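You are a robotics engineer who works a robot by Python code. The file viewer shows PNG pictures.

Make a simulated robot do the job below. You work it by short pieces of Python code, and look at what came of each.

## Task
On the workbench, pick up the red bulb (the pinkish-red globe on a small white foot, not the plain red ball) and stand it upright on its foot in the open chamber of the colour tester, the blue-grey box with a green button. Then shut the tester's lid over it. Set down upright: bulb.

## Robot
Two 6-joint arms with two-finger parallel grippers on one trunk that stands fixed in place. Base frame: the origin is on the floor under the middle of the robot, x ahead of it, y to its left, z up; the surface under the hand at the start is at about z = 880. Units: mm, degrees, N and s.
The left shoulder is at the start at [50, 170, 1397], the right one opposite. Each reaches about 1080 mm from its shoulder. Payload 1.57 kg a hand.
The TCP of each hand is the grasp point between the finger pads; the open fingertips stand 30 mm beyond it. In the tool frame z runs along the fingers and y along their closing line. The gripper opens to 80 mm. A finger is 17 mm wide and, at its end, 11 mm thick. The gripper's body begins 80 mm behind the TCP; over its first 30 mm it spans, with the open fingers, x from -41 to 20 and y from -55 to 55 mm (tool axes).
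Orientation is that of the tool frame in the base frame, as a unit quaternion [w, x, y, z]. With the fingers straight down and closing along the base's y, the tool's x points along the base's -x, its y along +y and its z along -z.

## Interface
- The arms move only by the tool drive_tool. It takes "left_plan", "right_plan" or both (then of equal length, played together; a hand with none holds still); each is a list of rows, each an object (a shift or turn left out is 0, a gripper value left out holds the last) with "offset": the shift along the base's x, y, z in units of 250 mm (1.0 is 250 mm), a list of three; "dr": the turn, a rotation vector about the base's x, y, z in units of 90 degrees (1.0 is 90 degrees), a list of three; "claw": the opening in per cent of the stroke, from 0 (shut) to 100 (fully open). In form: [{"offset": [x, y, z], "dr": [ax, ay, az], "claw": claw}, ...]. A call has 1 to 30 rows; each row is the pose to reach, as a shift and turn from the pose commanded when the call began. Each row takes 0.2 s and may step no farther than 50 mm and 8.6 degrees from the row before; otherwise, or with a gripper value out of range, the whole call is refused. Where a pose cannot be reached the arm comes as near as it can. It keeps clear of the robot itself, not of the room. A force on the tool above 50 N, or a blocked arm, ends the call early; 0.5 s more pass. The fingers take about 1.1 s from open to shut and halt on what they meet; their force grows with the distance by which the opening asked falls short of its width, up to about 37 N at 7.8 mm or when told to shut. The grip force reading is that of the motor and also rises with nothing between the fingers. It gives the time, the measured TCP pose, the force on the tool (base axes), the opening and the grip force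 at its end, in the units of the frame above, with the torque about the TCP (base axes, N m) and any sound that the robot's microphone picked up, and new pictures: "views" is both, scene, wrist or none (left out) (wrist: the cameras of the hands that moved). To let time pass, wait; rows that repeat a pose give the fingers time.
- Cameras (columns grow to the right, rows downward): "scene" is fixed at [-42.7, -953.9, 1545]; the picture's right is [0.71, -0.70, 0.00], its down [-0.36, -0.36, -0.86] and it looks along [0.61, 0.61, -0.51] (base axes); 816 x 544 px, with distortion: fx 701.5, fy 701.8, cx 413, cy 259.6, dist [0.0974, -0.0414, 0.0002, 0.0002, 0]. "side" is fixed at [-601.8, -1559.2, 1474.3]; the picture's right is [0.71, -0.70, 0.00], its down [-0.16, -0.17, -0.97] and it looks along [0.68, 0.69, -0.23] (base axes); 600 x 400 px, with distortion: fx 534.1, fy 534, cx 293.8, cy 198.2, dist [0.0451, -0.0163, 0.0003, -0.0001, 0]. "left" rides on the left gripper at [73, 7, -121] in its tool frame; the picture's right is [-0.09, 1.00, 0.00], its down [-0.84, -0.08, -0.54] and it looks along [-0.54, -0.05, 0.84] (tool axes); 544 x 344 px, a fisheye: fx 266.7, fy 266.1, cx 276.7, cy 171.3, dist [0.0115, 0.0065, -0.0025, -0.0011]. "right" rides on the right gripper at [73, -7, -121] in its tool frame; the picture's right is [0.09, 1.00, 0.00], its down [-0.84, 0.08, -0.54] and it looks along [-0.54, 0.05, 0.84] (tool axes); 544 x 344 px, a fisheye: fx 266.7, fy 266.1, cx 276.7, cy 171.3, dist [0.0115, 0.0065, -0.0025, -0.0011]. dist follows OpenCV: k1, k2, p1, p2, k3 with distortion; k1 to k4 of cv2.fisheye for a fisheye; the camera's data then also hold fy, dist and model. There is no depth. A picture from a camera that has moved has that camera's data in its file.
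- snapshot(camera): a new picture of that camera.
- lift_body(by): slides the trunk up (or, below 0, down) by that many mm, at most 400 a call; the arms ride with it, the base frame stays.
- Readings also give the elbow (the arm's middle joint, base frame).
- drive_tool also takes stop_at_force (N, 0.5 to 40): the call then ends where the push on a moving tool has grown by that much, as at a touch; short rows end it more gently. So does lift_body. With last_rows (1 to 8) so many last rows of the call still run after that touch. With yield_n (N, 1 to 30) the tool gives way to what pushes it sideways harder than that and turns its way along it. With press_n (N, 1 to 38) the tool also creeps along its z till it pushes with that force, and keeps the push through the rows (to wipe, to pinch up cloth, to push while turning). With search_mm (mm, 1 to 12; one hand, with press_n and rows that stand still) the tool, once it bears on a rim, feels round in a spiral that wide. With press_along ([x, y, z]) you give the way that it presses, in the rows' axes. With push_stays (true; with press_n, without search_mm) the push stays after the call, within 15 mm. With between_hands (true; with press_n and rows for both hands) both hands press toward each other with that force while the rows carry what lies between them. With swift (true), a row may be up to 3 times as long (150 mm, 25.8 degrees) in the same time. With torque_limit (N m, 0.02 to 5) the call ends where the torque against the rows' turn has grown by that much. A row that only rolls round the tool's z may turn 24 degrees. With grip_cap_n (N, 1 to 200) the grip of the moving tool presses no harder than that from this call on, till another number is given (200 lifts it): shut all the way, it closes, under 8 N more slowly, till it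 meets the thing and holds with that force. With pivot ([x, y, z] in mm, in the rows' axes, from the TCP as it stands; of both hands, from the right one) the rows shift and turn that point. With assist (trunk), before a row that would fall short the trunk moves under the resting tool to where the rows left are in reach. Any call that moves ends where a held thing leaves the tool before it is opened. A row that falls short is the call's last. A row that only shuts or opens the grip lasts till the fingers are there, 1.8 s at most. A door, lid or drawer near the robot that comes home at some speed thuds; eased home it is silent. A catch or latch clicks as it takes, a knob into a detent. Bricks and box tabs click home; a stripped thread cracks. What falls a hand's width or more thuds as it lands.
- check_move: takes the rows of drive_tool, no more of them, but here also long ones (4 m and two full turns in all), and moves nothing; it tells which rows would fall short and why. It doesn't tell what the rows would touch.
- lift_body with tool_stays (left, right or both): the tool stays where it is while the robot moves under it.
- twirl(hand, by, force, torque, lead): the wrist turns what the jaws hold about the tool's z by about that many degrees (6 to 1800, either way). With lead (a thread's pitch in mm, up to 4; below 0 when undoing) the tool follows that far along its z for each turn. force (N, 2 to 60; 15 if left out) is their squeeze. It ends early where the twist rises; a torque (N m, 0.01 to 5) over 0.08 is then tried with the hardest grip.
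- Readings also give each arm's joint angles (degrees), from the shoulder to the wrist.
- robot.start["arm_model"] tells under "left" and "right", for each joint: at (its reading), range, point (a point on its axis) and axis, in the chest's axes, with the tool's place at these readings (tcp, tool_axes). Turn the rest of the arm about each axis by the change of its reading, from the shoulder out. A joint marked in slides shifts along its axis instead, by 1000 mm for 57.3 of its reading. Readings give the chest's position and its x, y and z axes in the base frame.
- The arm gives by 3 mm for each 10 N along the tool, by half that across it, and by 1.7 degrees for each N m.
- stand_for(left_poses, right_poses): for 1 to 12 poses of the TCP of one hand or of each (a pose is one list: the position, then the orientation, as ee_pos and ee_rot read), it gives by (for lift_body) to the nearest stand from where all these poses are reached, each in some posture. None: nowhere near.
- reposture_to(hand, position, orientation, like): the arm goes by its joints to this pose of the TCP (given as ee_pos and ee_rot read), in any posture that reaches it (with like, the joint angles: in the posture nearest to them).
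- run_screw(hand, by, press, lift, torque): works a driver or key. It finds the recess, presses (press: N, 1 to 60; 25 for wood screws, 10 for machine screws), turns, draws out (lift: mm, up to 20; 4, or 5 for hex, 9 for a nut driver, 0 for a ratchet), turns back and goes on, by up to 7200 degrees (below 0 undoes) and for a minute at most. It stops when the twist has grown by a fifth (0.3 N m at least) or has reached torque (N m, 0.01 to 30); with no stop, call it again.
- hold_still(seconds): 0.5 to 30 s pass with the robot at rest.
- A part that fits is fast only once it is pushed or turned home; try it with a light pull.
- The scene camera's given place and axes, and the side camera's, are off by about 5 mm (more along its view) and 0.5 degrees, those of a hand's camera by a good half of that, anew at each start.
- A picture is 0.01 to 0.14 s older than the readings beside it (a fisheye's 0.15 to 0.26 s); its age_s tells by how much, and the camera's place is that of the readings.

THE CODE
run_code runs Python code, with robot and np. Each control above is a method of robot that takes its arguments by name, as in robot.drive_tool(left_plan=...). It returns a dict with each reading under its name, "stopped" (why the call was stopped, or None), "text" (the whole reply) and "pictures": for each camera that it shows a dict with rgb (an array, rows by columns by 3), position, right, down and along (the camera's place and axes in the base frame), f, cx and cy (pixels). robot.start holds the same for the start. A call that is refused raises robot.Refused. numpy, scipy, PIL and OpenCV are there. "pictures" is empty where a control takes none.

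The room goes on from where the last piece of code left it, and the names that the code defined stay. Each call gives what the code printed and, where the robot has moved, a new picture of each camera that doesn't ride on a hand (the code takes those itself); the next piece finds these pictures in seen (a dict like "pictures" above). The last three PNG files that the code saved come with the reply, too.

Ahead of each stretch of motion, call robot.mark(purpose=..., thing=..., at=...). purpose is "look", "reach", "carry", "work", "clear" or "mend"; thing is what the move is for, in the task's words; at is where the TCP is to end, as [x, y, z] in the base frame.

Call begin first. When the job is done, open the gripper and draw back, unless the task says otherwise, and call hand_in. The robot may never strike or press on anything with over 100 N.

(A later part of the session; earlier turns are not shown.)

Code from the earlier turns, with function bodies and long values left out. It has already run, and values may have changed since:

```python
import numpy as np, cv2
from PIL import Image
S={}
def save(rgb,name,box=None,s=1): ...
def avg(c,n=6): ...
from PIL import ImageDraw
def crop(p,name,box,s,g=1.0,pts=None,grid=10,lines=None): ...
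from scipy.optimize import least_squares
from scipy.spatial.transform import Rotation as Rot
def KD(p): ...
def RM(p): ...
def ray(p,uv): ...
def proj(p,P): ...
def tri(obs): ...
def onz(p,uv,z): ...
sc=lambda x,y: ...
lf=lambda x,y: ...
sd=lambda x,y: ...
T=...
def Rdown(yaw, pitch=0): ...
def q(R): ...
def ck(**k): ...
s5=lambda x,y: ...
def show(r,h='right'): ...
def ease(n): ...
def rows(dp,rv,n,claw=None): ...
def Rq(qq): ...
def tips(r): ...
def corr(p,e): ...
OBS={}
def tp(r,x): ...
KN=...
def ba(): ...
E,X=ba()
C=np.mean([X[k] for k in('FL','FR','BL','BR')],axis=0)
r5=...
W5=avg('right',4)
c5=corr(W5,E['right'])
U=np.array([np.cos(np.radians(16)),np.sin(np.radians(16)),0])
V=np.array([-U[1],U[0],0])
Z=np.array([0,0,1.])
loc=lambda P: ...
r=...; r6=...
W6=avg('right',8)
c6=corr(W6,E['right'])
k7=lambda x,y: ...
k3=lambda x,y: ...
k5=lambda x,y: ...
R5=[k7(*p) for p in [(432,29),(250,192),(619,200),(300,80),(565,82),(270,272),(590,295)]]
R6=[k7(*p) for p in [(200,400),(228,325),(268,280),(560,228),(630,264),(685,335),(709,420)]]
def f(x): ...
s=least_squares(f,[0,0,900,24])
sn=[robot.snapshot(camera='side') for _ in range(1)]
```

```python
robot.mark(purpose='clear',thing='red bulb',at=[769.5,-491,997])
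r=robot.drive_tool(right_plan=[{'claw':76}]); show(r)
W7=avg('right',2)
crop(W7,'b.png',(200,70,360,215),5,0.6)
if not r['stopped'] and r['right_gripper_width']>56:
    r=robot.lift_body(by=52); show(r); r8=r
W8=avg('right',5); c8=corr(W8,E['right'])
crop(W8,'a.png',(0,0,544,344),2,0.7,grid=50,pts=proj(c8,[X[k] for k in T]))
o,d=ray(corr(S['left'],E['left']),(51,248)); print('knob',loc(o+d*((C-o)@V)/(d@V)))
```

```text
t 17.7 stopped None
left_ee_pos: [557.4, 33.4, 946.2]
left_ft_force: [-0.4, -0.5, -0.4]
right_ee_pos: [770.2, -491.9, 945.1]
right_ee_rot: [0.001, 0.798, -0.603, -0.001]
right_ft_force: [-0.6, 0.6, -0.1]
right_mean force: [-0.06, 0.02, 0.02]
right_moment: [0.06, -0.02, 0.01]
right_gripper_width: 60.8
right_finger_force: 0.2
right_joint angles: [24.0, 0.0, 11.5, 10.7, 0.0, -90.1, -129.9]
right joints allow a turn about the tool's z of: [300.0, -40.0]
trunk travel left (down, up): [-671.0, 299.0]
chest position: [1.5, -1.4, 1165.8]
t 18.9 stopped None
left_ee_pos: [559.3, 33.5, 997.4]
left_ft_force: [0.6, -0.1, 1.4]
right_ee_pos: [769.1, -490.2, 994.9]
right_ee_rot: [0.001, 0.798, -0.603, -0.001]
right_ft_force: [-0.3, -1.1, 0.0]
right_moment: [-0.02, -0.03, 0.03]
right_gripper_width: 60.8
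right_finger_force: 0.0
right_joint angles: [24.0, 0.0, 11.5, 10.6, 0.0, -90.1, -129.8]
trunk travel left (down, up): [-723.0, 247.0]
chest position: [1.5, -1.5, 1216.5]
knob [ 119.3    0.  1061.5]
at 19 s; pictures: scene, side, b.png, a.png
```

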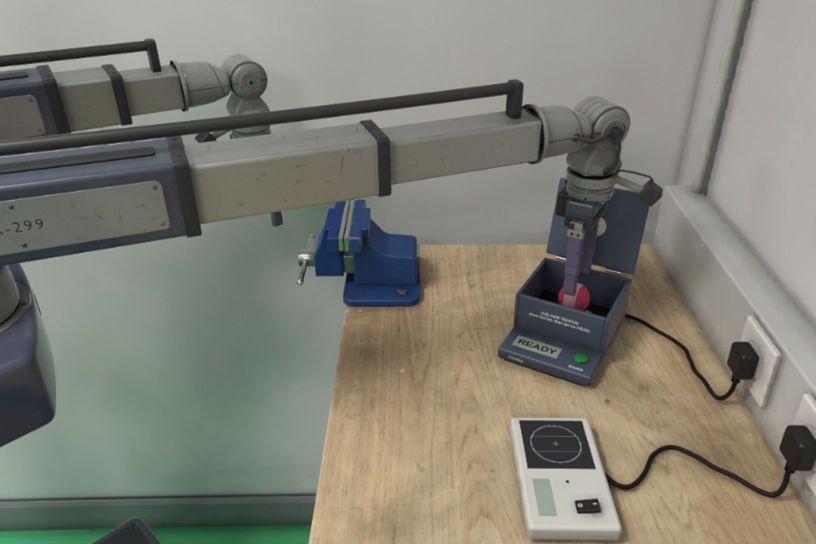

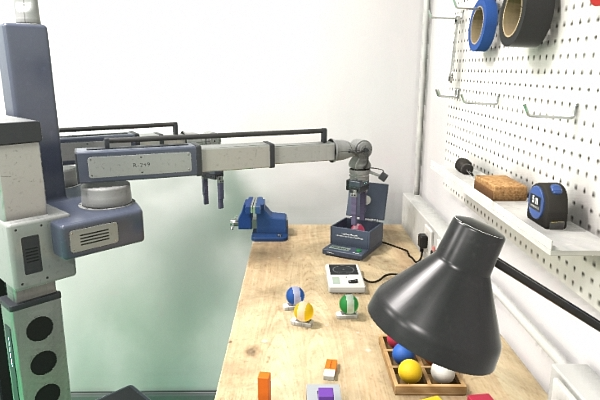

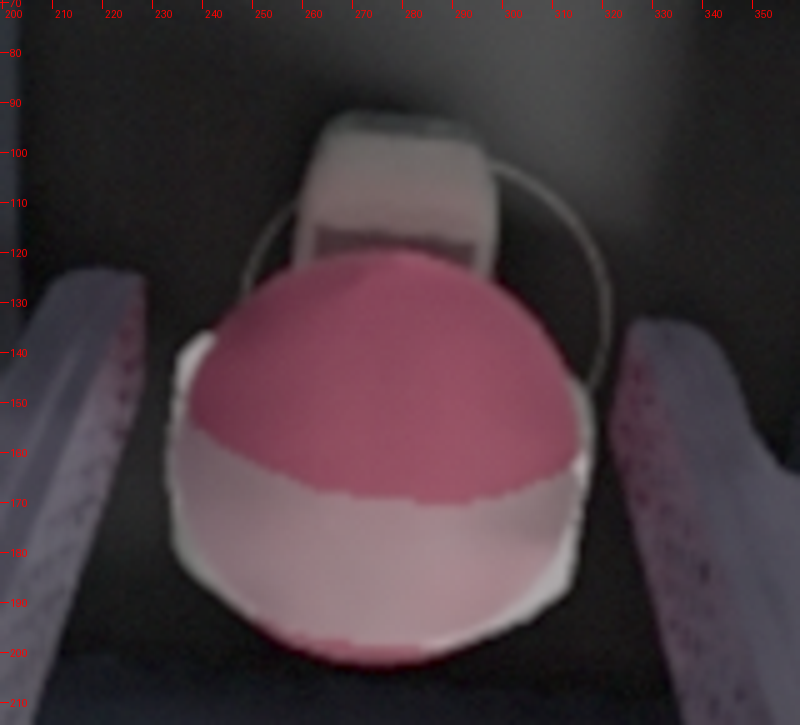

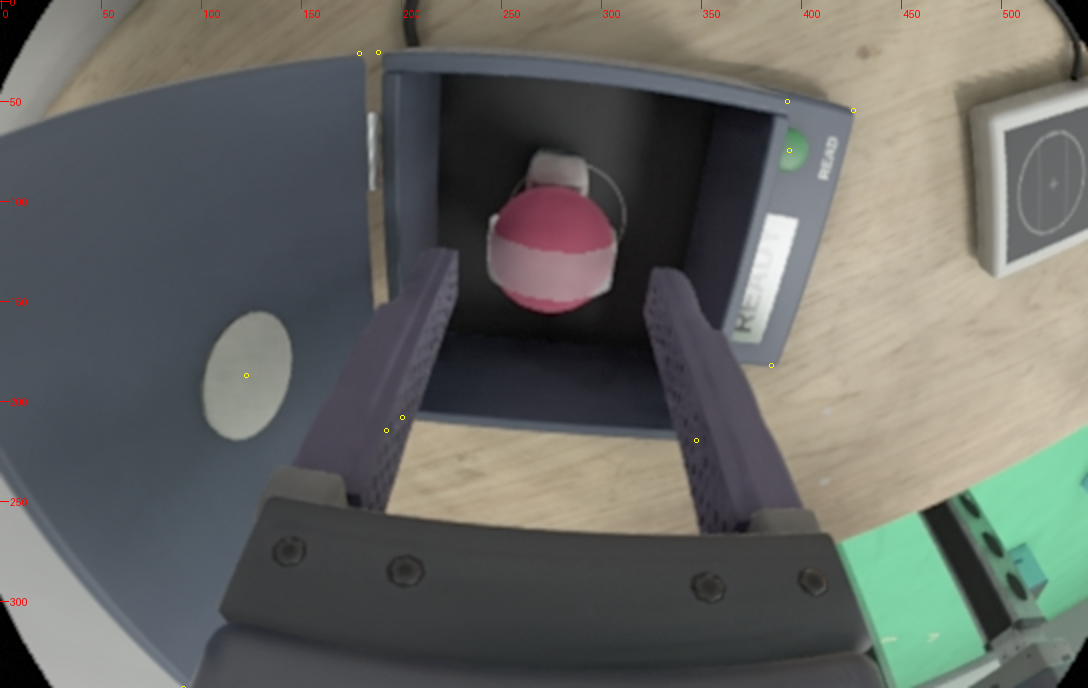

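```python
Sc8=avg('scene',5)
crop(Sc8,'b.png',(505,240,645,340),8,0.7,pts=proj(corr(Sc8,E['scene']),np.r_[tips(r8),[tp(r6,[0,0,7.7])]]))
crop(W8,'a.png',(160,10,440,230),4,0.6)
```

```text
at 19 s; pictures: b.png, a.png
```

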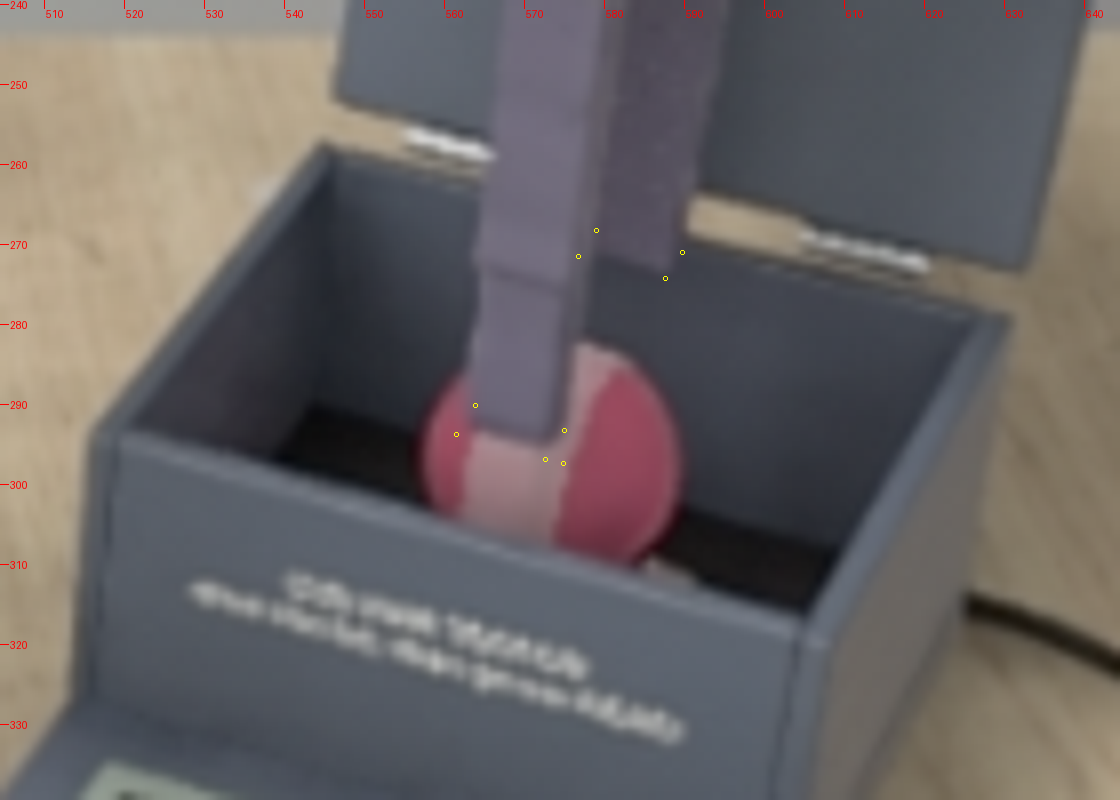

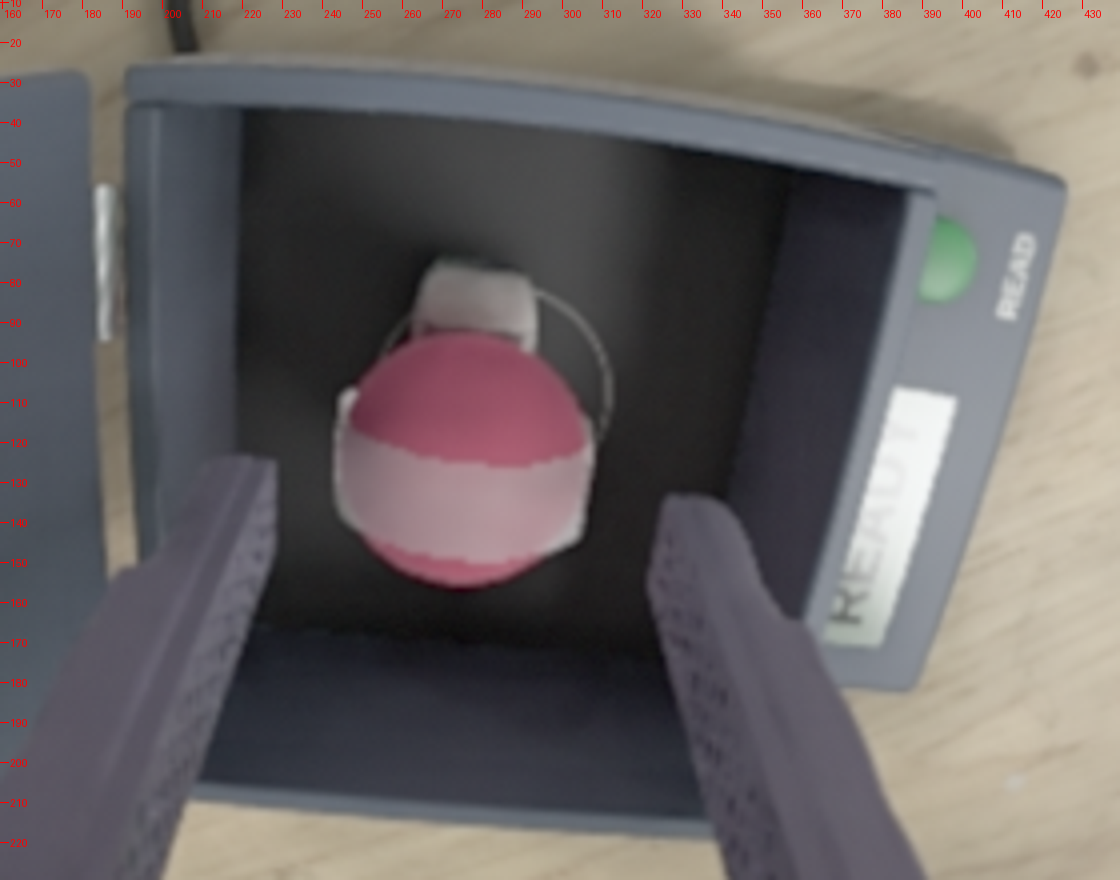

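```python
k4=lambda x,y:(160+x/4-.5,10+y/4-.5)
k8=lambda x,y:(505+x/8-.5,240+y/8-.5)
OBS['iBR']=[('right',W5,k5(150,122)),('right',W6,k3(146,124)),('right',W8,k4(160,106)),('scene',Sc8,k8(968,321))]
OBS['iFR']=[('right',W5,k5(955,205)),('right',W6,k3(1028,224)),('right',W8,k4(908,191)),('scene',Sc8,k8(806,614))]
OBS['BR']+=[('right',W5,k5(120,77)),('right',W6,k3(110,75)),('right',W8,k4(127,68))]
OBS['lidBR']+=[('right',W5,k5(78,88)),('right',W6,k3(54,88)),('right',W8,k4(87,72))]
OBS['h1']=[('right',W5,k5(95,203)),('right',W6,k3(88,220)),('right',W8,k4(107,187)),('scene',Sc8,k8(928,268))]
OBS['h2']=[('right',W5,k5(95,368)),('right',W6,k3(103,395)),('right',W8,k4(110,338)),('scene',Sc8,k8(802,238))]
OBS['dot']+=[('right',W5,(146.8,157)),('right',W8,(123.5,187))]
OBS['btn']+=[('right',W5,k5(1004,288)),('right',W8,k4(934,258))]
OBS['lidTR']+=[('right',W5,(13,63))]
KN+=[('scene',Sc8,(580.2,251.5),tp(r5,[0,0,8.7])),('scene',Sc8,k8(551,464),tp(r6,[0,0,7.7])),('right',W8,k4(467,461),tp(r6,[0,0,7.7]))]
E,X=ba()
for k,v in X.items():
    if k in T or k in('iBR','iFR','h1','h2'): print(k,loc(v))
print(X['spot'],loc(np.array(r8['right_ee_pos'])))
```

```text
rms 0.7026000531223427
FL [-62.1  69.2 959.6]
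FR [-61.1 -68.  958.6]
BL [ 59.2  67.6 960. ]
BR [ 61.3 -69.8 957.2]
lidTL [ 100.5   69.4 1084.5]
lidTR [  99.4  -69.1 1084.4]
lidBL [ 64.4  68.3 967.7]
lidBR [ 65.1 -69.3 965.3]
dot [  79.2   -0.2 1026.3]
btn [-91.8 -44.8 902.9]
baseFLtop [-120.3   70.6  895.5]
baseFRtop [-121.2  -68.1  898.2]
iBR [ 56.2 -63.4 957.4]
iFR [-58.  -63.1 961.7]
h1 [ 62.8 -51.8 962.6]
h2 [ 62.8 -27.5 963.5]
[ 454.2 -589.3  880. ] [  3.1  -1.2 994.9]
at 19 s; pictures: none, as the robot has not moved
```

```python
LW=220.0; WZ=996+LW
H=np.array([63,962.5]); RL=127.5; TL=6
def dn(a): a=np.radians(a); return np.array([np.sin(a),-np.cos(a)]),np.array([np.cos(a),np.sin(a)])
def fingers(Wu,a,w):
    d,n=dn(a);W=np.array([Wu,WZ])
    return [np.array([W+l*d+sg*(w/2+t)*n for l,t in[(140,0),(250,0),(250,11),(220,11),(220,14),(140,14)]]) for sg in(1,-1)]
def lid(ph):
    p=np.radians(ph);e=np.array([-np.cos(p),np.sin(p)]);o=np.array([np.sin(p),np.cos(p)])
    return np.array([H+4*e,H+RL*e,H+RL*e+TL*o,H+4*e+TL*o])
def pdist(A,B):
    f=lambda P,Q:min(-cv2.pointPolygonTest(Q.astype(np.float32),(float(x[0]),float(x[1])),True) for i in range(len(P)) for x in np.linspace(P[i],P[(i+1)%len(P)],12))
    return min(f(A,B),f(B,A))
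def draw(states,phis,name):
    im=Image.new('RGB',(1200,900),'white');dr=ImageDraw.Draw(im);g=lambda P:[((x+220)*3,(1230-z)*2.99) for x,z in P]
    dr.polygon(g([(-62,960),(-56,960),(-56,935),(56,935),(56,960),(61,960),(61,930),(-62,930)]),outline='black')
    for st in states:
        for F,c in zip(fingers(*st[:3]),('red','blue')): dr.polygon(g(F),outline=c)
    for ph in phis: dr.polygon(g(lid(ph)),outline='green')
    im.save(name)
def tcp_of(st):
    d,_=dn(st[1]); return np.array([C[0],C[1],0])+U*(st[0]+LW*d[0])+V*st[3]+Z*(WZ+LW*d[1])
def mkplan(st0,sts):
    return [{'offset':[float(x) for x in (tcp_of(s)-tcp_of(st0))/250],'dr':[float(x) for x in -V*(s[1]-st0[1])/90],'claw':float(s[2]/0.8)} for s in sts]
st0=(3.5,0,60.8,-1.5)
wp=[(3.5,35.5,62),(10,39,66),(18,44,70),(26,50,75),(34,57,80),(42,65,80),(48.5,75,80),(52.7,87,80),(54.3,101,80),(53.3,113,80),(50.3,120.5,80),(47.2,124,80),(45.2,125,80)]
A=[]
for (a,uf,w),s in zip(wp,list(ease(9))+[1]*4):
    d,n=dn(a); A.append((uf-250*d[0]-w/2*n[0],a,w,-1.5+34.5*s))
for st in A: print(np.array(st),[round(pdist(F,lid(106.9)),1) for F in fingers(*st[:3])],fingers(*st[:3])[1][2])
draw([st0]+A,[106.9],'p.png')
planA=mkplan(st0,A); print(robot.check_move(right_plan=planA)['text'])
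print(Rot.from_rotvec(np.radians(-V*45)).apply([0,0,-1])@U)
```

```text
[-10.7   3.5  62.    1. ] [17.9, 90.6] [-37.4 963.9]
[-36.9  10.   66.    4.5] [16.9, 90.2] [-36.8 962.2]
[-66.5  18.   70.    8.7] [16.9, 86.7] [-33. 964.]
[-93.3  26.   75.   13.4] [17.5, 82.0] [-27.3 970. ]
[-116.    34.    80.    18.1] [18.7, 76.2] [-18.4 980.2]
[-132.    42.    80.    22.8] [19.9, 66.9] [ -2.6 996.1]
[-138.7   48.5   80.    27. ] [18.2, 56.1] [  14.7 1012.1]
[-136.1   52.7   80.    30.5] [17.6, 43.8] [  31.9 1023.9]
[-125.4   54.3   80.    33. ] [18.1, 30.1] [  47.9 1028.7]
[-111.3   53.3   80.    33. ] [17.5, 18.8] [  58.6 1025.7]
[-97.4  50.3  80.   33. ] [12.7, 12.2] [  62.4 1017.1]
[-86.6  47.2  80.   33. ] [7.0, 9.4] [  62.2 1008.7]
[-80.6  45.2  80.   33. ] [3.2, 8.8] [  60.9 1003.7]
every row is in reach
0.7071067811865475
at 19 s; pictures: scene, side, p.png
```

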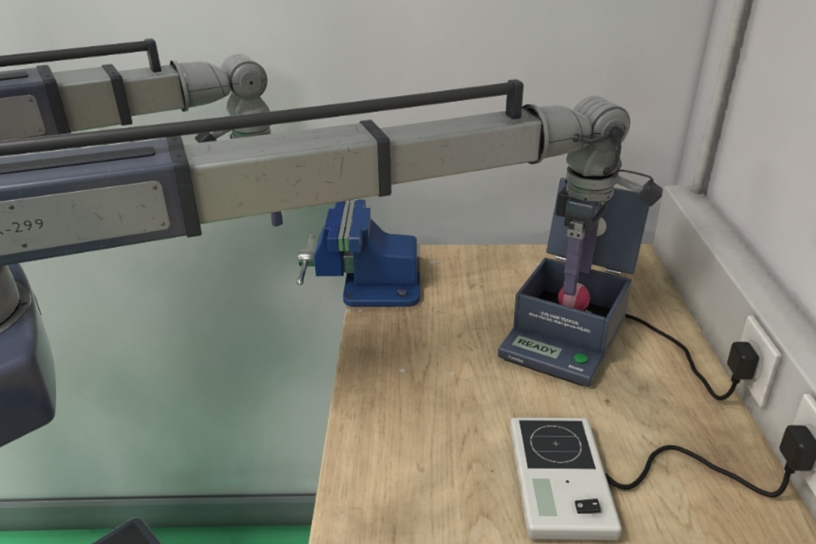

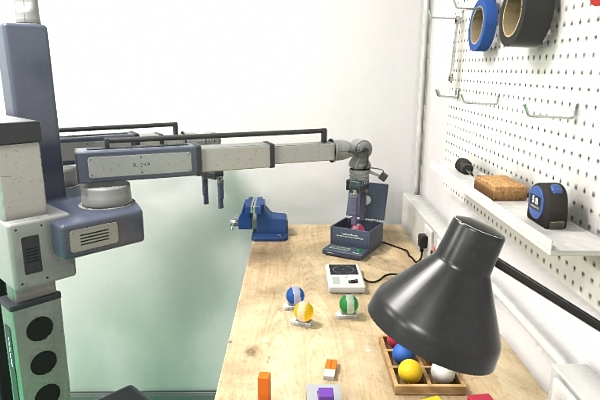

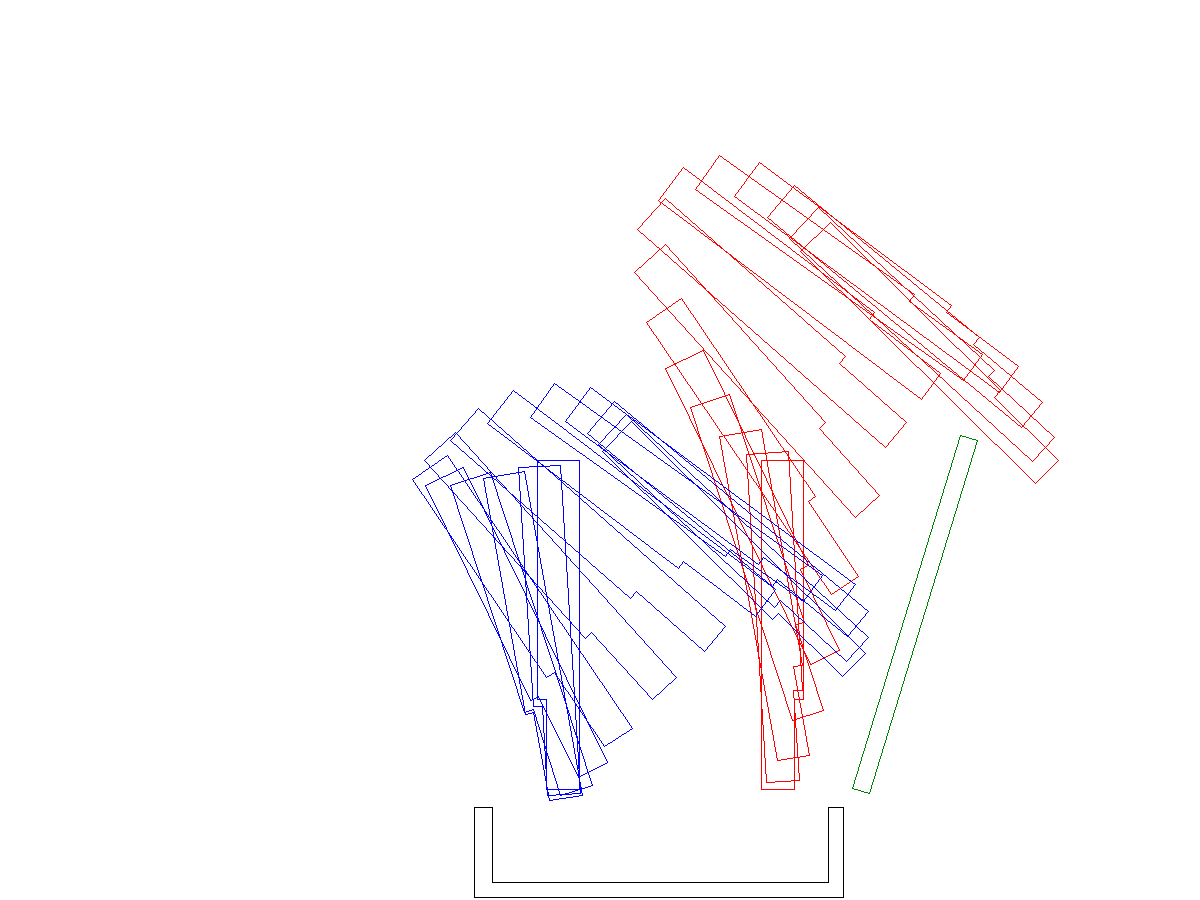

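```python
A=[(s[0],s[1],s[2],-1.5+(s[3]+1.5)*46.5/34.5) for s in A]
planA=mkplan(st0,A)
robot.mark(purpose='reach',thing="tester's lid",at=[float(x) for x in tcp_of(A[-1])])
r=robot.drive_tool(right_plan=planA); show(r); r9=r
print(loc(tcp_of(A[-1])),loc(np.array(r['right_ee_pos'])))
W9=avg('right',4); c9=corr(W9,E['right'])
def P3(uz,v): return np.array([C[0],C[1],0])+U*uz[0]+V*v+Z*uz[1]
def lidlines(c,ph):
    L=lid(ph); segs=[(P3(L[1],-69),P3(L[1],69)),(P3(L[2],-69),P3(L[2],69)),(P3(L[0],69),P3(L[1],69)),(P3(L[0],-69),P3(L[1],-69))]
    out=[]
    for a,b in segs:
        P=np.linspace(a,b,20);P=P[(P-c['position'])@c['along']>15]
        if len(P)>1: out.append(proj(c,P))
    return out
crop(W9,'a.png',(0,0,544,344),2,0.7,grid=50,lines=lidlines(c9,106.9))
```

```text
t 22.0 stopped None
left_ee_pos: [558.5, 33.3, 997.3]
left_ft_force: [0.4, 0.3, -0.5]
right_ee_pos: [826.3, -425.0, 1061.7]
right_ee_rot: [-0.308, 0.736, -0.558, 0.229]
right_ft_force: [-0.8, 0.3, 0.1]
right_moment: [-0.01, -0.04, -0.01]
right_gripper_width: 79.4
right_finger_force: 0.1
right_joint angles: [25.5, 0.0, 8.8, 8.0, 33.8, -58.0, -141.2]
right joints allow a turn about the tool's z of: [310.0, -30.0]
trunk travel left (down, up): [-723.0, 247.0]
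chest position: [1.4, -1.7, 1217.5]
[  75.5   45.  1061. ] [  76.    45.8 1061.7]
at 22 s; pictures: scene, side, a.png
```

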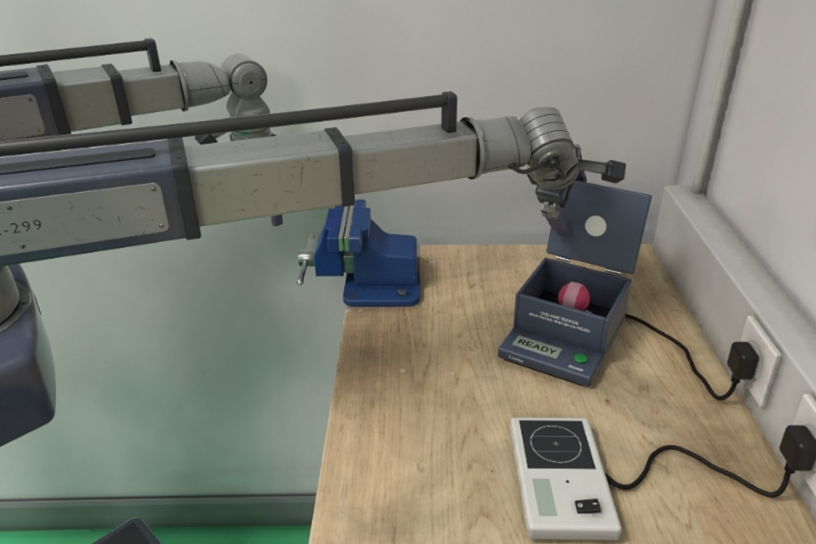

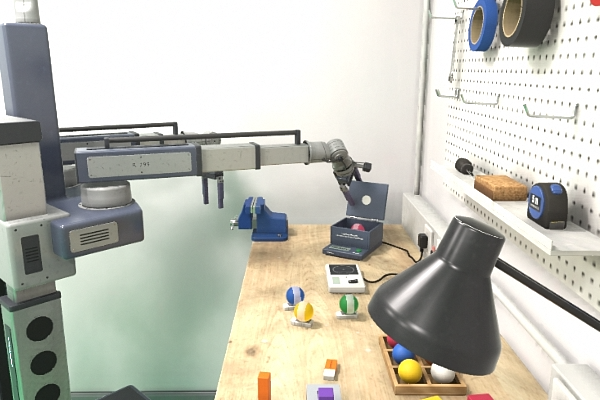

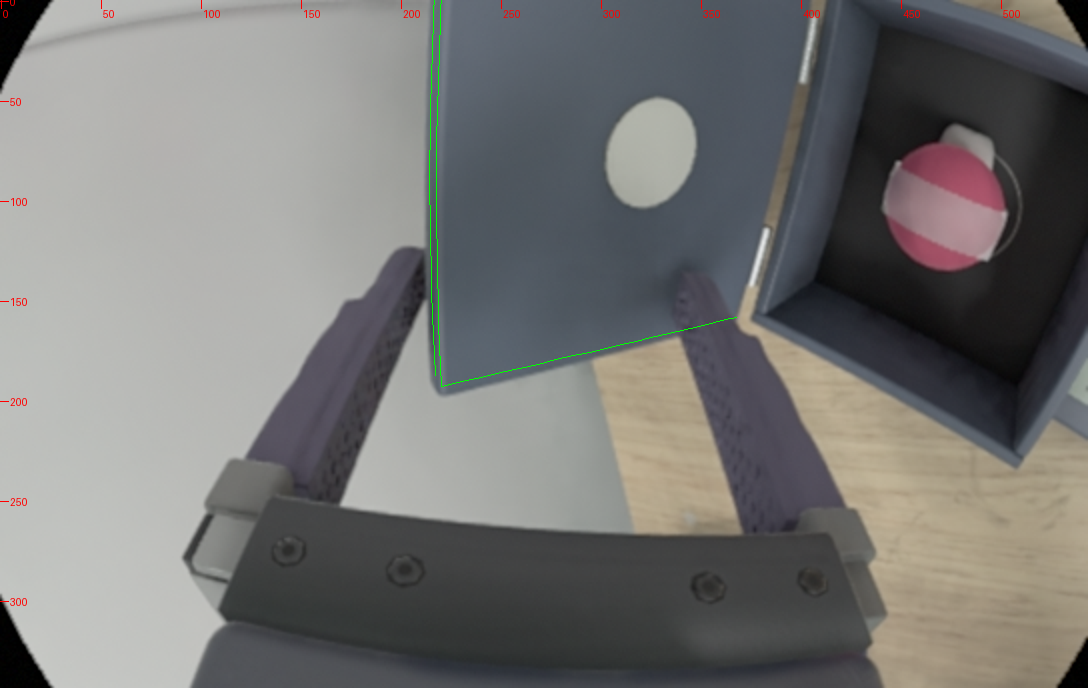

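```python
from scipy.optimize import brentq
def solve(pt,s,m):
    a=brentq(lambda a:WZ+(250-s)*dn(a)[0][1]+m*dn(a)[1][1]-pt[1],max(0,np.degrees(np.arctan2(-m,250-s))),80)
    d,n=dn(a); return pt[0]-(250-s)*d[0]-m*n[0],a
def cage(st,ph):
    Ff,Fn=fingers(*st[:3]); lo=ph
    while lo>0 and pdist(Fn,lid(lo))>0.3: lo-=0.5
    return lo
Bs=[]
for ph,s,w in [(106,23,79),(103,22,76),(99,21,71),(94.5,20,65),(90,19.5,59),(85.5,19,54),(81,19,50),(76.5,19,47),(72,19,45),(67.5,19,44),(63,19,44),(60,19,44)]:
    Wu,a=solve(lid(ph)[2],s,w/2); st=(Wu,a,w,45); Bs.append(st)
    lo=cage(st,ph); d,n=dn(a)
    print(ph,np.array(st),'near gap',round(pdist(fingers(*st[:3])[1],lid(ph)),1),'falls to',lo,'s',round(250-(lid(lo)[1]-[Wu,WZ])@d,1))
draw(Bs[::2],[106,99,90,81,72,63],'p.png')
planB=mkplan(A[-1],Bs)
for i in range(len(planB)-1): planB[i]['claw']=planB[i+1]['claw']
print(robot.check_move(right_plan=planB)['text'])
```

```text
106 [-84.5  45.   79.   45. ] near gap 12.2 falls to 91.5 s 54.2
103 [-93.2  46.1  76.   45. ] near gap 14.1 falls to 87.5 s 54.0
99 [-104.    47.5   71.    45. ] near gap 15.7 falls to 83.5 s 51.9
94.5 [-115.6   48.9   65.    45. ] near gap 16.8 falls to 79.5 s 48.7
90 [-126.3   49.9   59.    45. ] near gap 17.1 falls to 76.0 s 45.2
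85.5 [-136.6   50.6   54.    45. ] near gap 17.8 falls to 72.0 s 42.3
81 [-145.8   50.8   50.    45. ] near gap 18.6 falls to 68.0 s 39.7
76.5 [-154.6   50.7   47.    45. ] near gap 19.9 falls to 63.0 s 37.8
72 [-162.7   50.3   45.    45. ] near gap 21.9 falls to 58.0 s 35.5
67.5 [-170.1   49.5   44.    45. ] near gap 24.6 falls to 52.0 s 33.0
63 [-176.7   48.3   44.    45. ] near gap 28.1 falls to 46.5 s 29.5
60 [-180.5   47.4   44.    45. ] near gap 30.3 falls to 42.5 s 26.6
every row is in reach
at 22 s; pictures: scene, side, p.png
```

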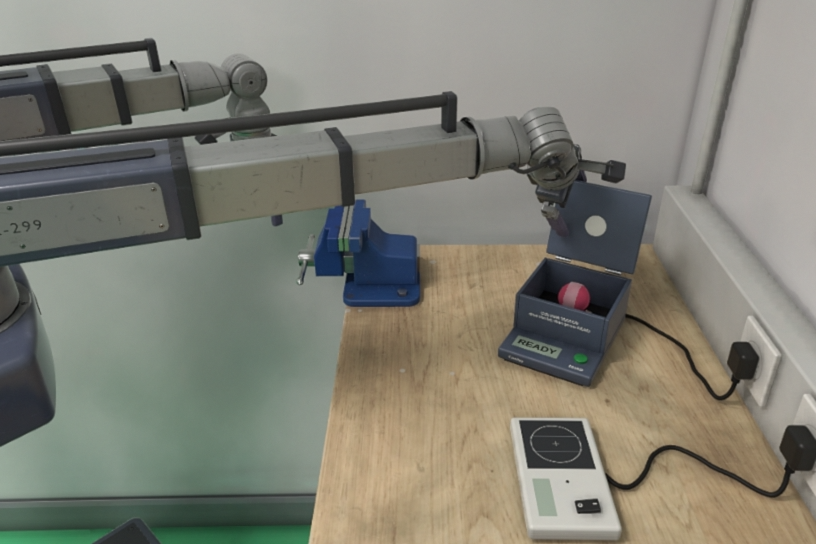

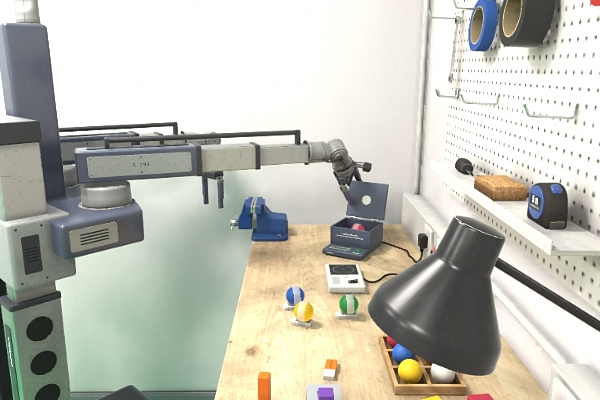

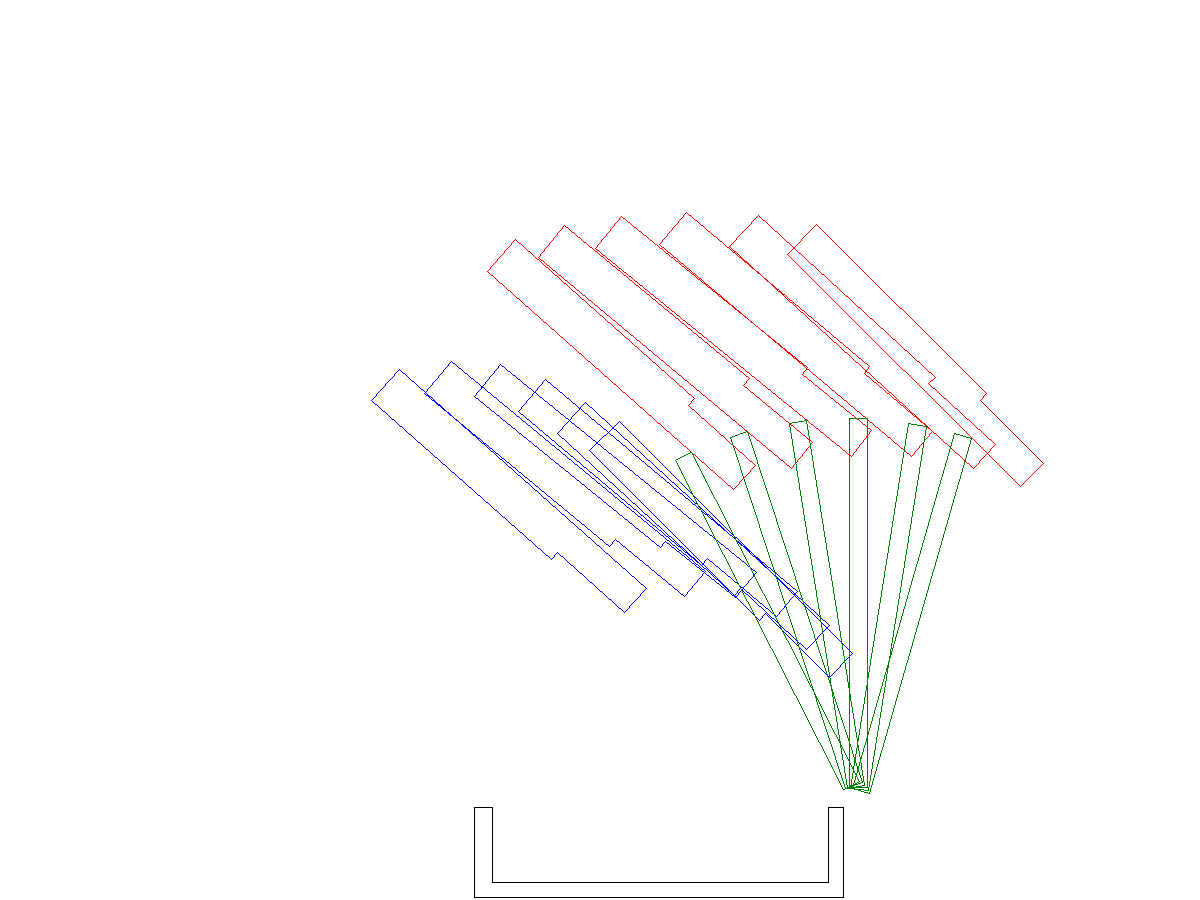

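```python
robot.mark(purpose='work',thing="tester's lid",at=[float(x) for x in tcp_of(Bs[-1])])
r=robot.drive_tool(right_plan=planB); show(r); r10=r
print(loc(tcp_of(Bs[-1])),loc(np.array(r['right_ee_pos'])))
W10=avg('right',4); c10=corr(W10,E['right'])
crop(W10,'a.png',(0,0,544,344),2,0.7,grid=50,lines=lidlines(c10,60)+lidlines(c10,42.5),pts=proj(c10,[X[k] for k in('FL','FR','BL','BR','btn')]))
```

```text
t 25.0 stopped None
left_ee_pos: [558.4, 33.3, 997.4]
left_ft_force: [0.8, -0.3, 0.9]
right_ee_pos: [735.7, -452.9, 1067.7]
right_ee_rot: [-0.32, 0.731, -0.553, 0.24]
right_ft_force: [0.1, 0.6, 0.0]
right_moment: [-0.03, -0.02, -0.03]
right_gripper_width: 44.1
right_finger_force: 0.3
right_joint angles: [31.7, 0.0, 6.8, 6.0, 38.6, -60.3, -148.1]
right joints allow a turn about the tool's z of: [320.0, -20.0]
trunk travel left (down, up): [-723.0, 247.0]
chest position: [1.3, -1.8, 1217.5]
[ -18.5   45.  1067.2] [ -18.7   43.9 1067.7]
at 25 s; pictures: scene, side, a.png
```

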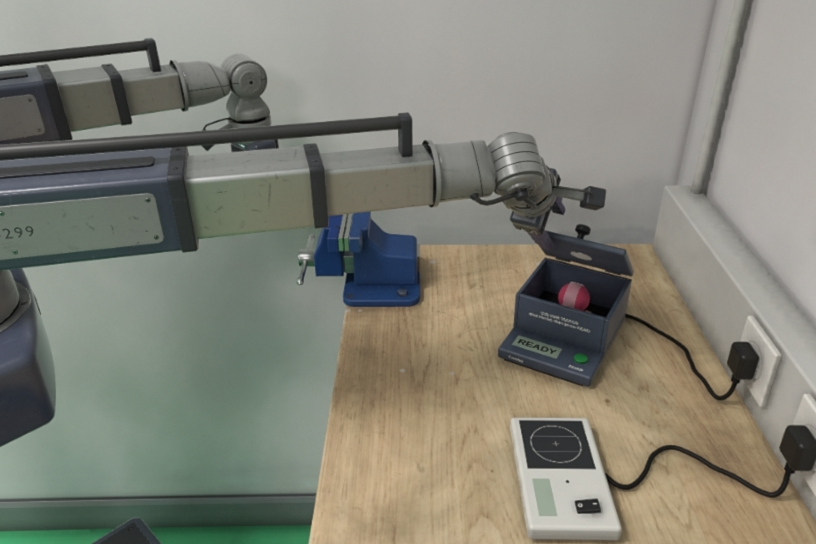

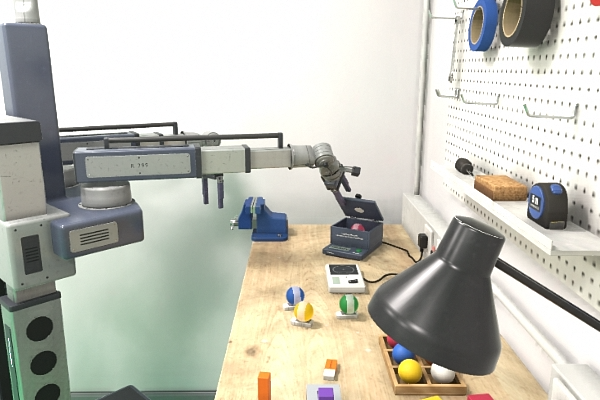

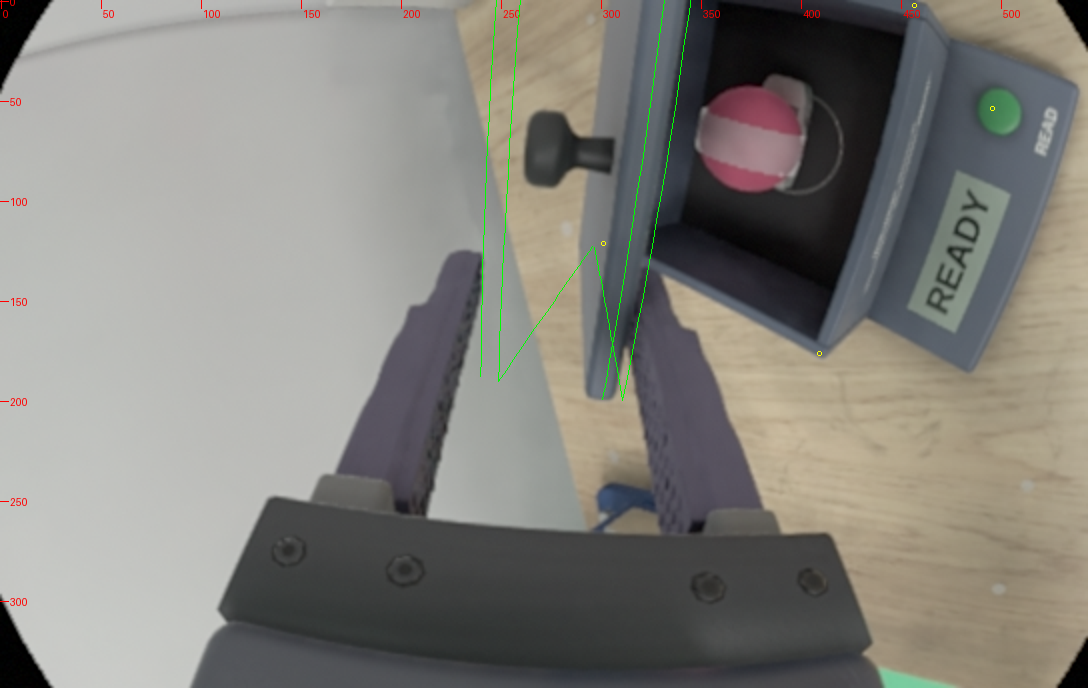

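```python
Cs=[];wall=np.array([(-62,960),(-56,960),(-56,900),(-62,900)],float)
for ph,s,w in [(41,26,44),(37.5,25,44),(33,24,44),(28,23,48),(23,22,52),(18.5,21,56),(14.5,19,56),(11.5,16.5,56),(9,13,56),(7,10,56),(5,6.3,56),(3.3,3,56),(1.8,0,56)]:
    Wu,a=solve(lid(ph)[1],s,-w/2); st=(Wu,a,w,45); Cs.append(st); Ff,Fn=fingers(*st[:3])
    print(ph,np.array(st),'tip',Fn[1],Fn[2],'far gap',round(pdist(Ff,lid(ph)),1),'wall gap',round(pdist(Fn,wall),1))
for du in (1.3,3,5.5,9): Cs.append((st[0]-du,st[1],st[2],45))
draw(Cs[::2],[41,33,23,14.5,9,5,0],'p.png')
planC=mkplan(Bs[-1],Cs)
print(robot.check_move(right_plan=planC)['text'])
```

```text
41 [-180.9   46.6   44.    45. ] tip [ -14.3 1028.3] [ -21.9 1020.3] far gap 36.9 wall gap 69.3
37.5 [-180.2   44.5   44.    45. ] tip [ -20.6 1022.3] [ -28.5 1014.6] far gap 34.1 wall gap 61.1
33 [-176.9   41.4   44.    45. ] tip [ -28.1 1013.9] [ -36.3 1006.7] far gap 29.9 wall gap 50.7
28 [-170.4   38.    48.    45. ] tip [ -35.4 1004.2] [-44.1 997.5] far gap 28.5 wall gap 39.3
23 [-160.1   33.9   52.    45. ] tip [-42.1 994.1] [-51.2 987.9] far gap 25.6 wall gap 28.3
18.5 [-146.4   29.5   56.    45. ] tip [-47.6 984.7] [-57.1 979.3] far gap 21.6 wall gap 19.3
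14.5 [-131.5   24.7   56.    45. ] tip [-52.5 977.2] [-62.5 972.6] far gap 14.7 wall gap 12.6
11.5 [-119.3   20.9   56.    45. ] tip [-56.  972.5] [-66.3 968.6] far gap 10.1 wall gap 9.6
9 [-112.    18.6   56.    45. ] tip [-58.8 970.1] [-69.2 966.6] far gap 8.4 wall gap 8.6
7 [-105.5   16.6   56.    45. ] tip [-60.7 968.5] [-71.2 965.3] far gap 7.3 wall gap 7.7
5 [-101.7   15.4   56.    45. ] tip [-62.3 967.5] [-72.9 964.6] far gap 7.6 wall gap 7.4
3.3 [-98.9  14.5  56.   45. ] tip [-63.5 966.9] [-74.2 964.2] far gap 8.2 wall gap 7.1
1.8 [-96.6  13.7  56.   45. ] tip [-64.4 966.5] [-75.1 963.9] far gap 9.0 wall gap 6.9
every row is in reach
at 25 s; pictures: scene, side, p.png
```

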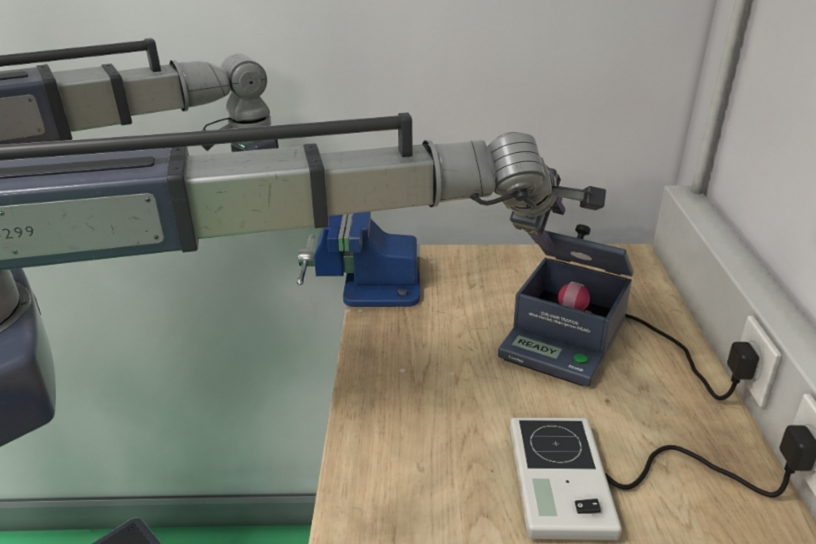

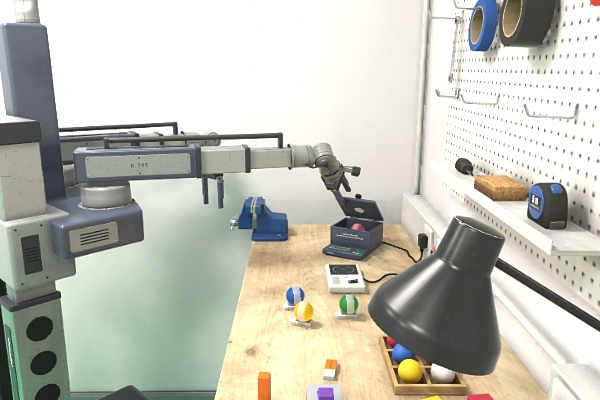

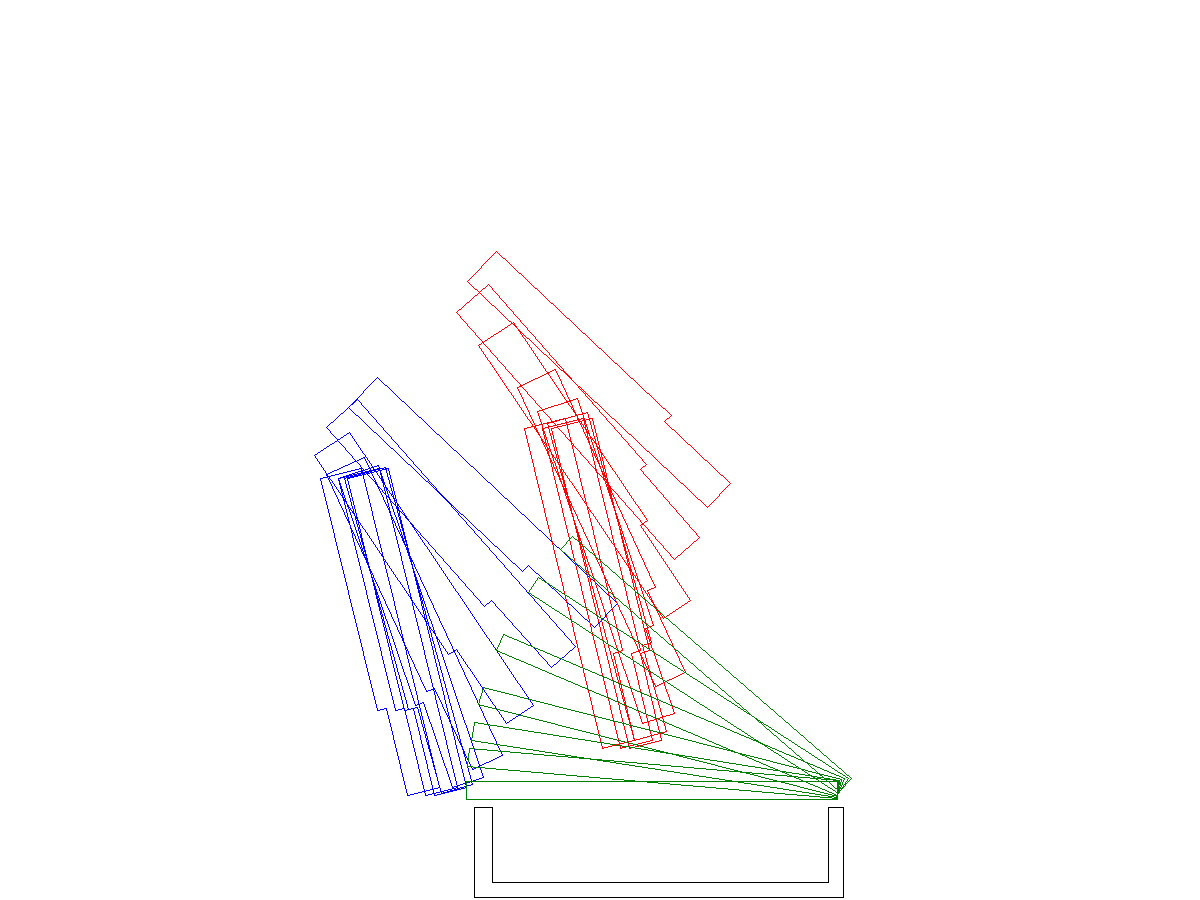

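```python
Cs=[];gaps=[]
for ph,s,w in [(41,26,44),(37.5,25,48),(33,24,53),(28,23,58),(23,22,63),(18.5,21,68),(14.5,20,72),(11.5,18,72),(9,15,72),(7,12,72),(5,8.3,72),(3.1,4.4,72),(1.1,0,72)]:
    Wu,a=solve(lid(ph)[1],s,-w/2); st=(Wu,a,w,45); Cs.append(st); Ff,Fn=fingers(*st[:3])
    gaps.append((pdist(Ff,lid(ph)),pdist(Fn,wall)))
    print(ph,np.array(st),'tip',Fn[1],np.array(gaps[-1]))
for du in (1.3,3,5.5,9): Cs.append((st[0]-du,st[1],st[2],45))
planC=mkplan(Bs[-1],Cs)
for i in range(len(planC)-1): planC[i]['claw']=planC[i+1]['claw']
g=np.min(gaps,axis=0); c=robot.check_move(right_plan=planC)['text']; print(g,c)
if g[0]>7 and g[1]>3.5 and 'every row' in c:
    robot.mark(purpose='work',thing="tester's lid",at=[float(x) for x in tcp_of(Cs[-1])])
    r=robot.drive_tool(right_plan=planC); show(r); r11=r
    W11=avg('right',4); c11=corr(W11,E['right'])
    crop(W11,'a.png',(0,0,544,344),2,0.7,grid=50,pts=proj(c11,[X[k] for k in('FL','FR','BL','BR','btn')]))
    Sc11=avg('scene',4); crop(Sc11,'b.png',(480,210,680,395),5,0.7)
    crop(avg('side',4),'c.png',(315,190,400,268),11,0.8)
```

```text
41 [-180.9   46.6   44.    45. ] tip [ -14.3 1028.3] [36.9 69.3]
37.5 [-180.5   45.1   48.    45. ] tip [ -20.5 1022.5] [38.4 61.3]
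33 [-177.7   42.7   53.    45. ] tip [ -27.7 1014.3] [39.4 51. ]
28 [-171.5   39.5   58.    45. ] tip [ -35.  1004.6] [38.8 39.7]
23 [-161.6   35.6   63.    45. ] tip [-41.6 994.4] [36.3 28.6]
18.5 [-148.5   31.5   68.    45. ] tip [-46.9 985. ] [32.6 19.3]
14.5 [-131.9   26.8   72.    45. ] tip [-51.4 976.6] [26.4 11.6]
11.5 [-117.6   22.5   72.    45. ] tip [-55.  971.3] [19.4  7.8]
9 [-107.4   19.5   72.    45. ] tip [-57.9 968.3] [15.1  6.5]
7 [-99.8  17.3  72.   45. ] tip [-60.  966.6] [12.6  5.7]
5 [-95.   15.8  72.   45. ] tip [-61.8 965.6] [11.8  5.3]
3.1 [-92.6  14.9  72.   45. ] tip [-63.2 965.1] [12.   5.3]
1.1 [-92.2  14.5  72.   45. ] tip [-64.5 964.9] [13.4  5.5]
[11.8  5.3] every row is in reach
t 29.0 stopped None
left_ee_pos: [558.4, 33.3, 997.4]
left_ft_force: [0.4, -0.1, -0.1]
right_ee_pos: [708.7, -460.6, 1003.7]
right_ee_rot: [-0.1, 0.791, -0.598, 0.075]
right_ft_force: [-0.3, 0.1, 1.3]
right_moment: [-0.03, 0.0, -0.01]
right_gripper_width: 72.1
right_finger_force: 0.1
right_joint angles: [26.7, 0.0, 8.4, 7.6, 9.8, -79.4, -133.4]
right joints allow a turn about the tool's z of: [300.0, -30.0]
trunk travel left (down, up): [-723.0, 247.0]
chest position: [1.4, -1.7, 1217.5]
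heard: click
at 29 s; pictures: scene, side, a.png, b.png, c.png
```

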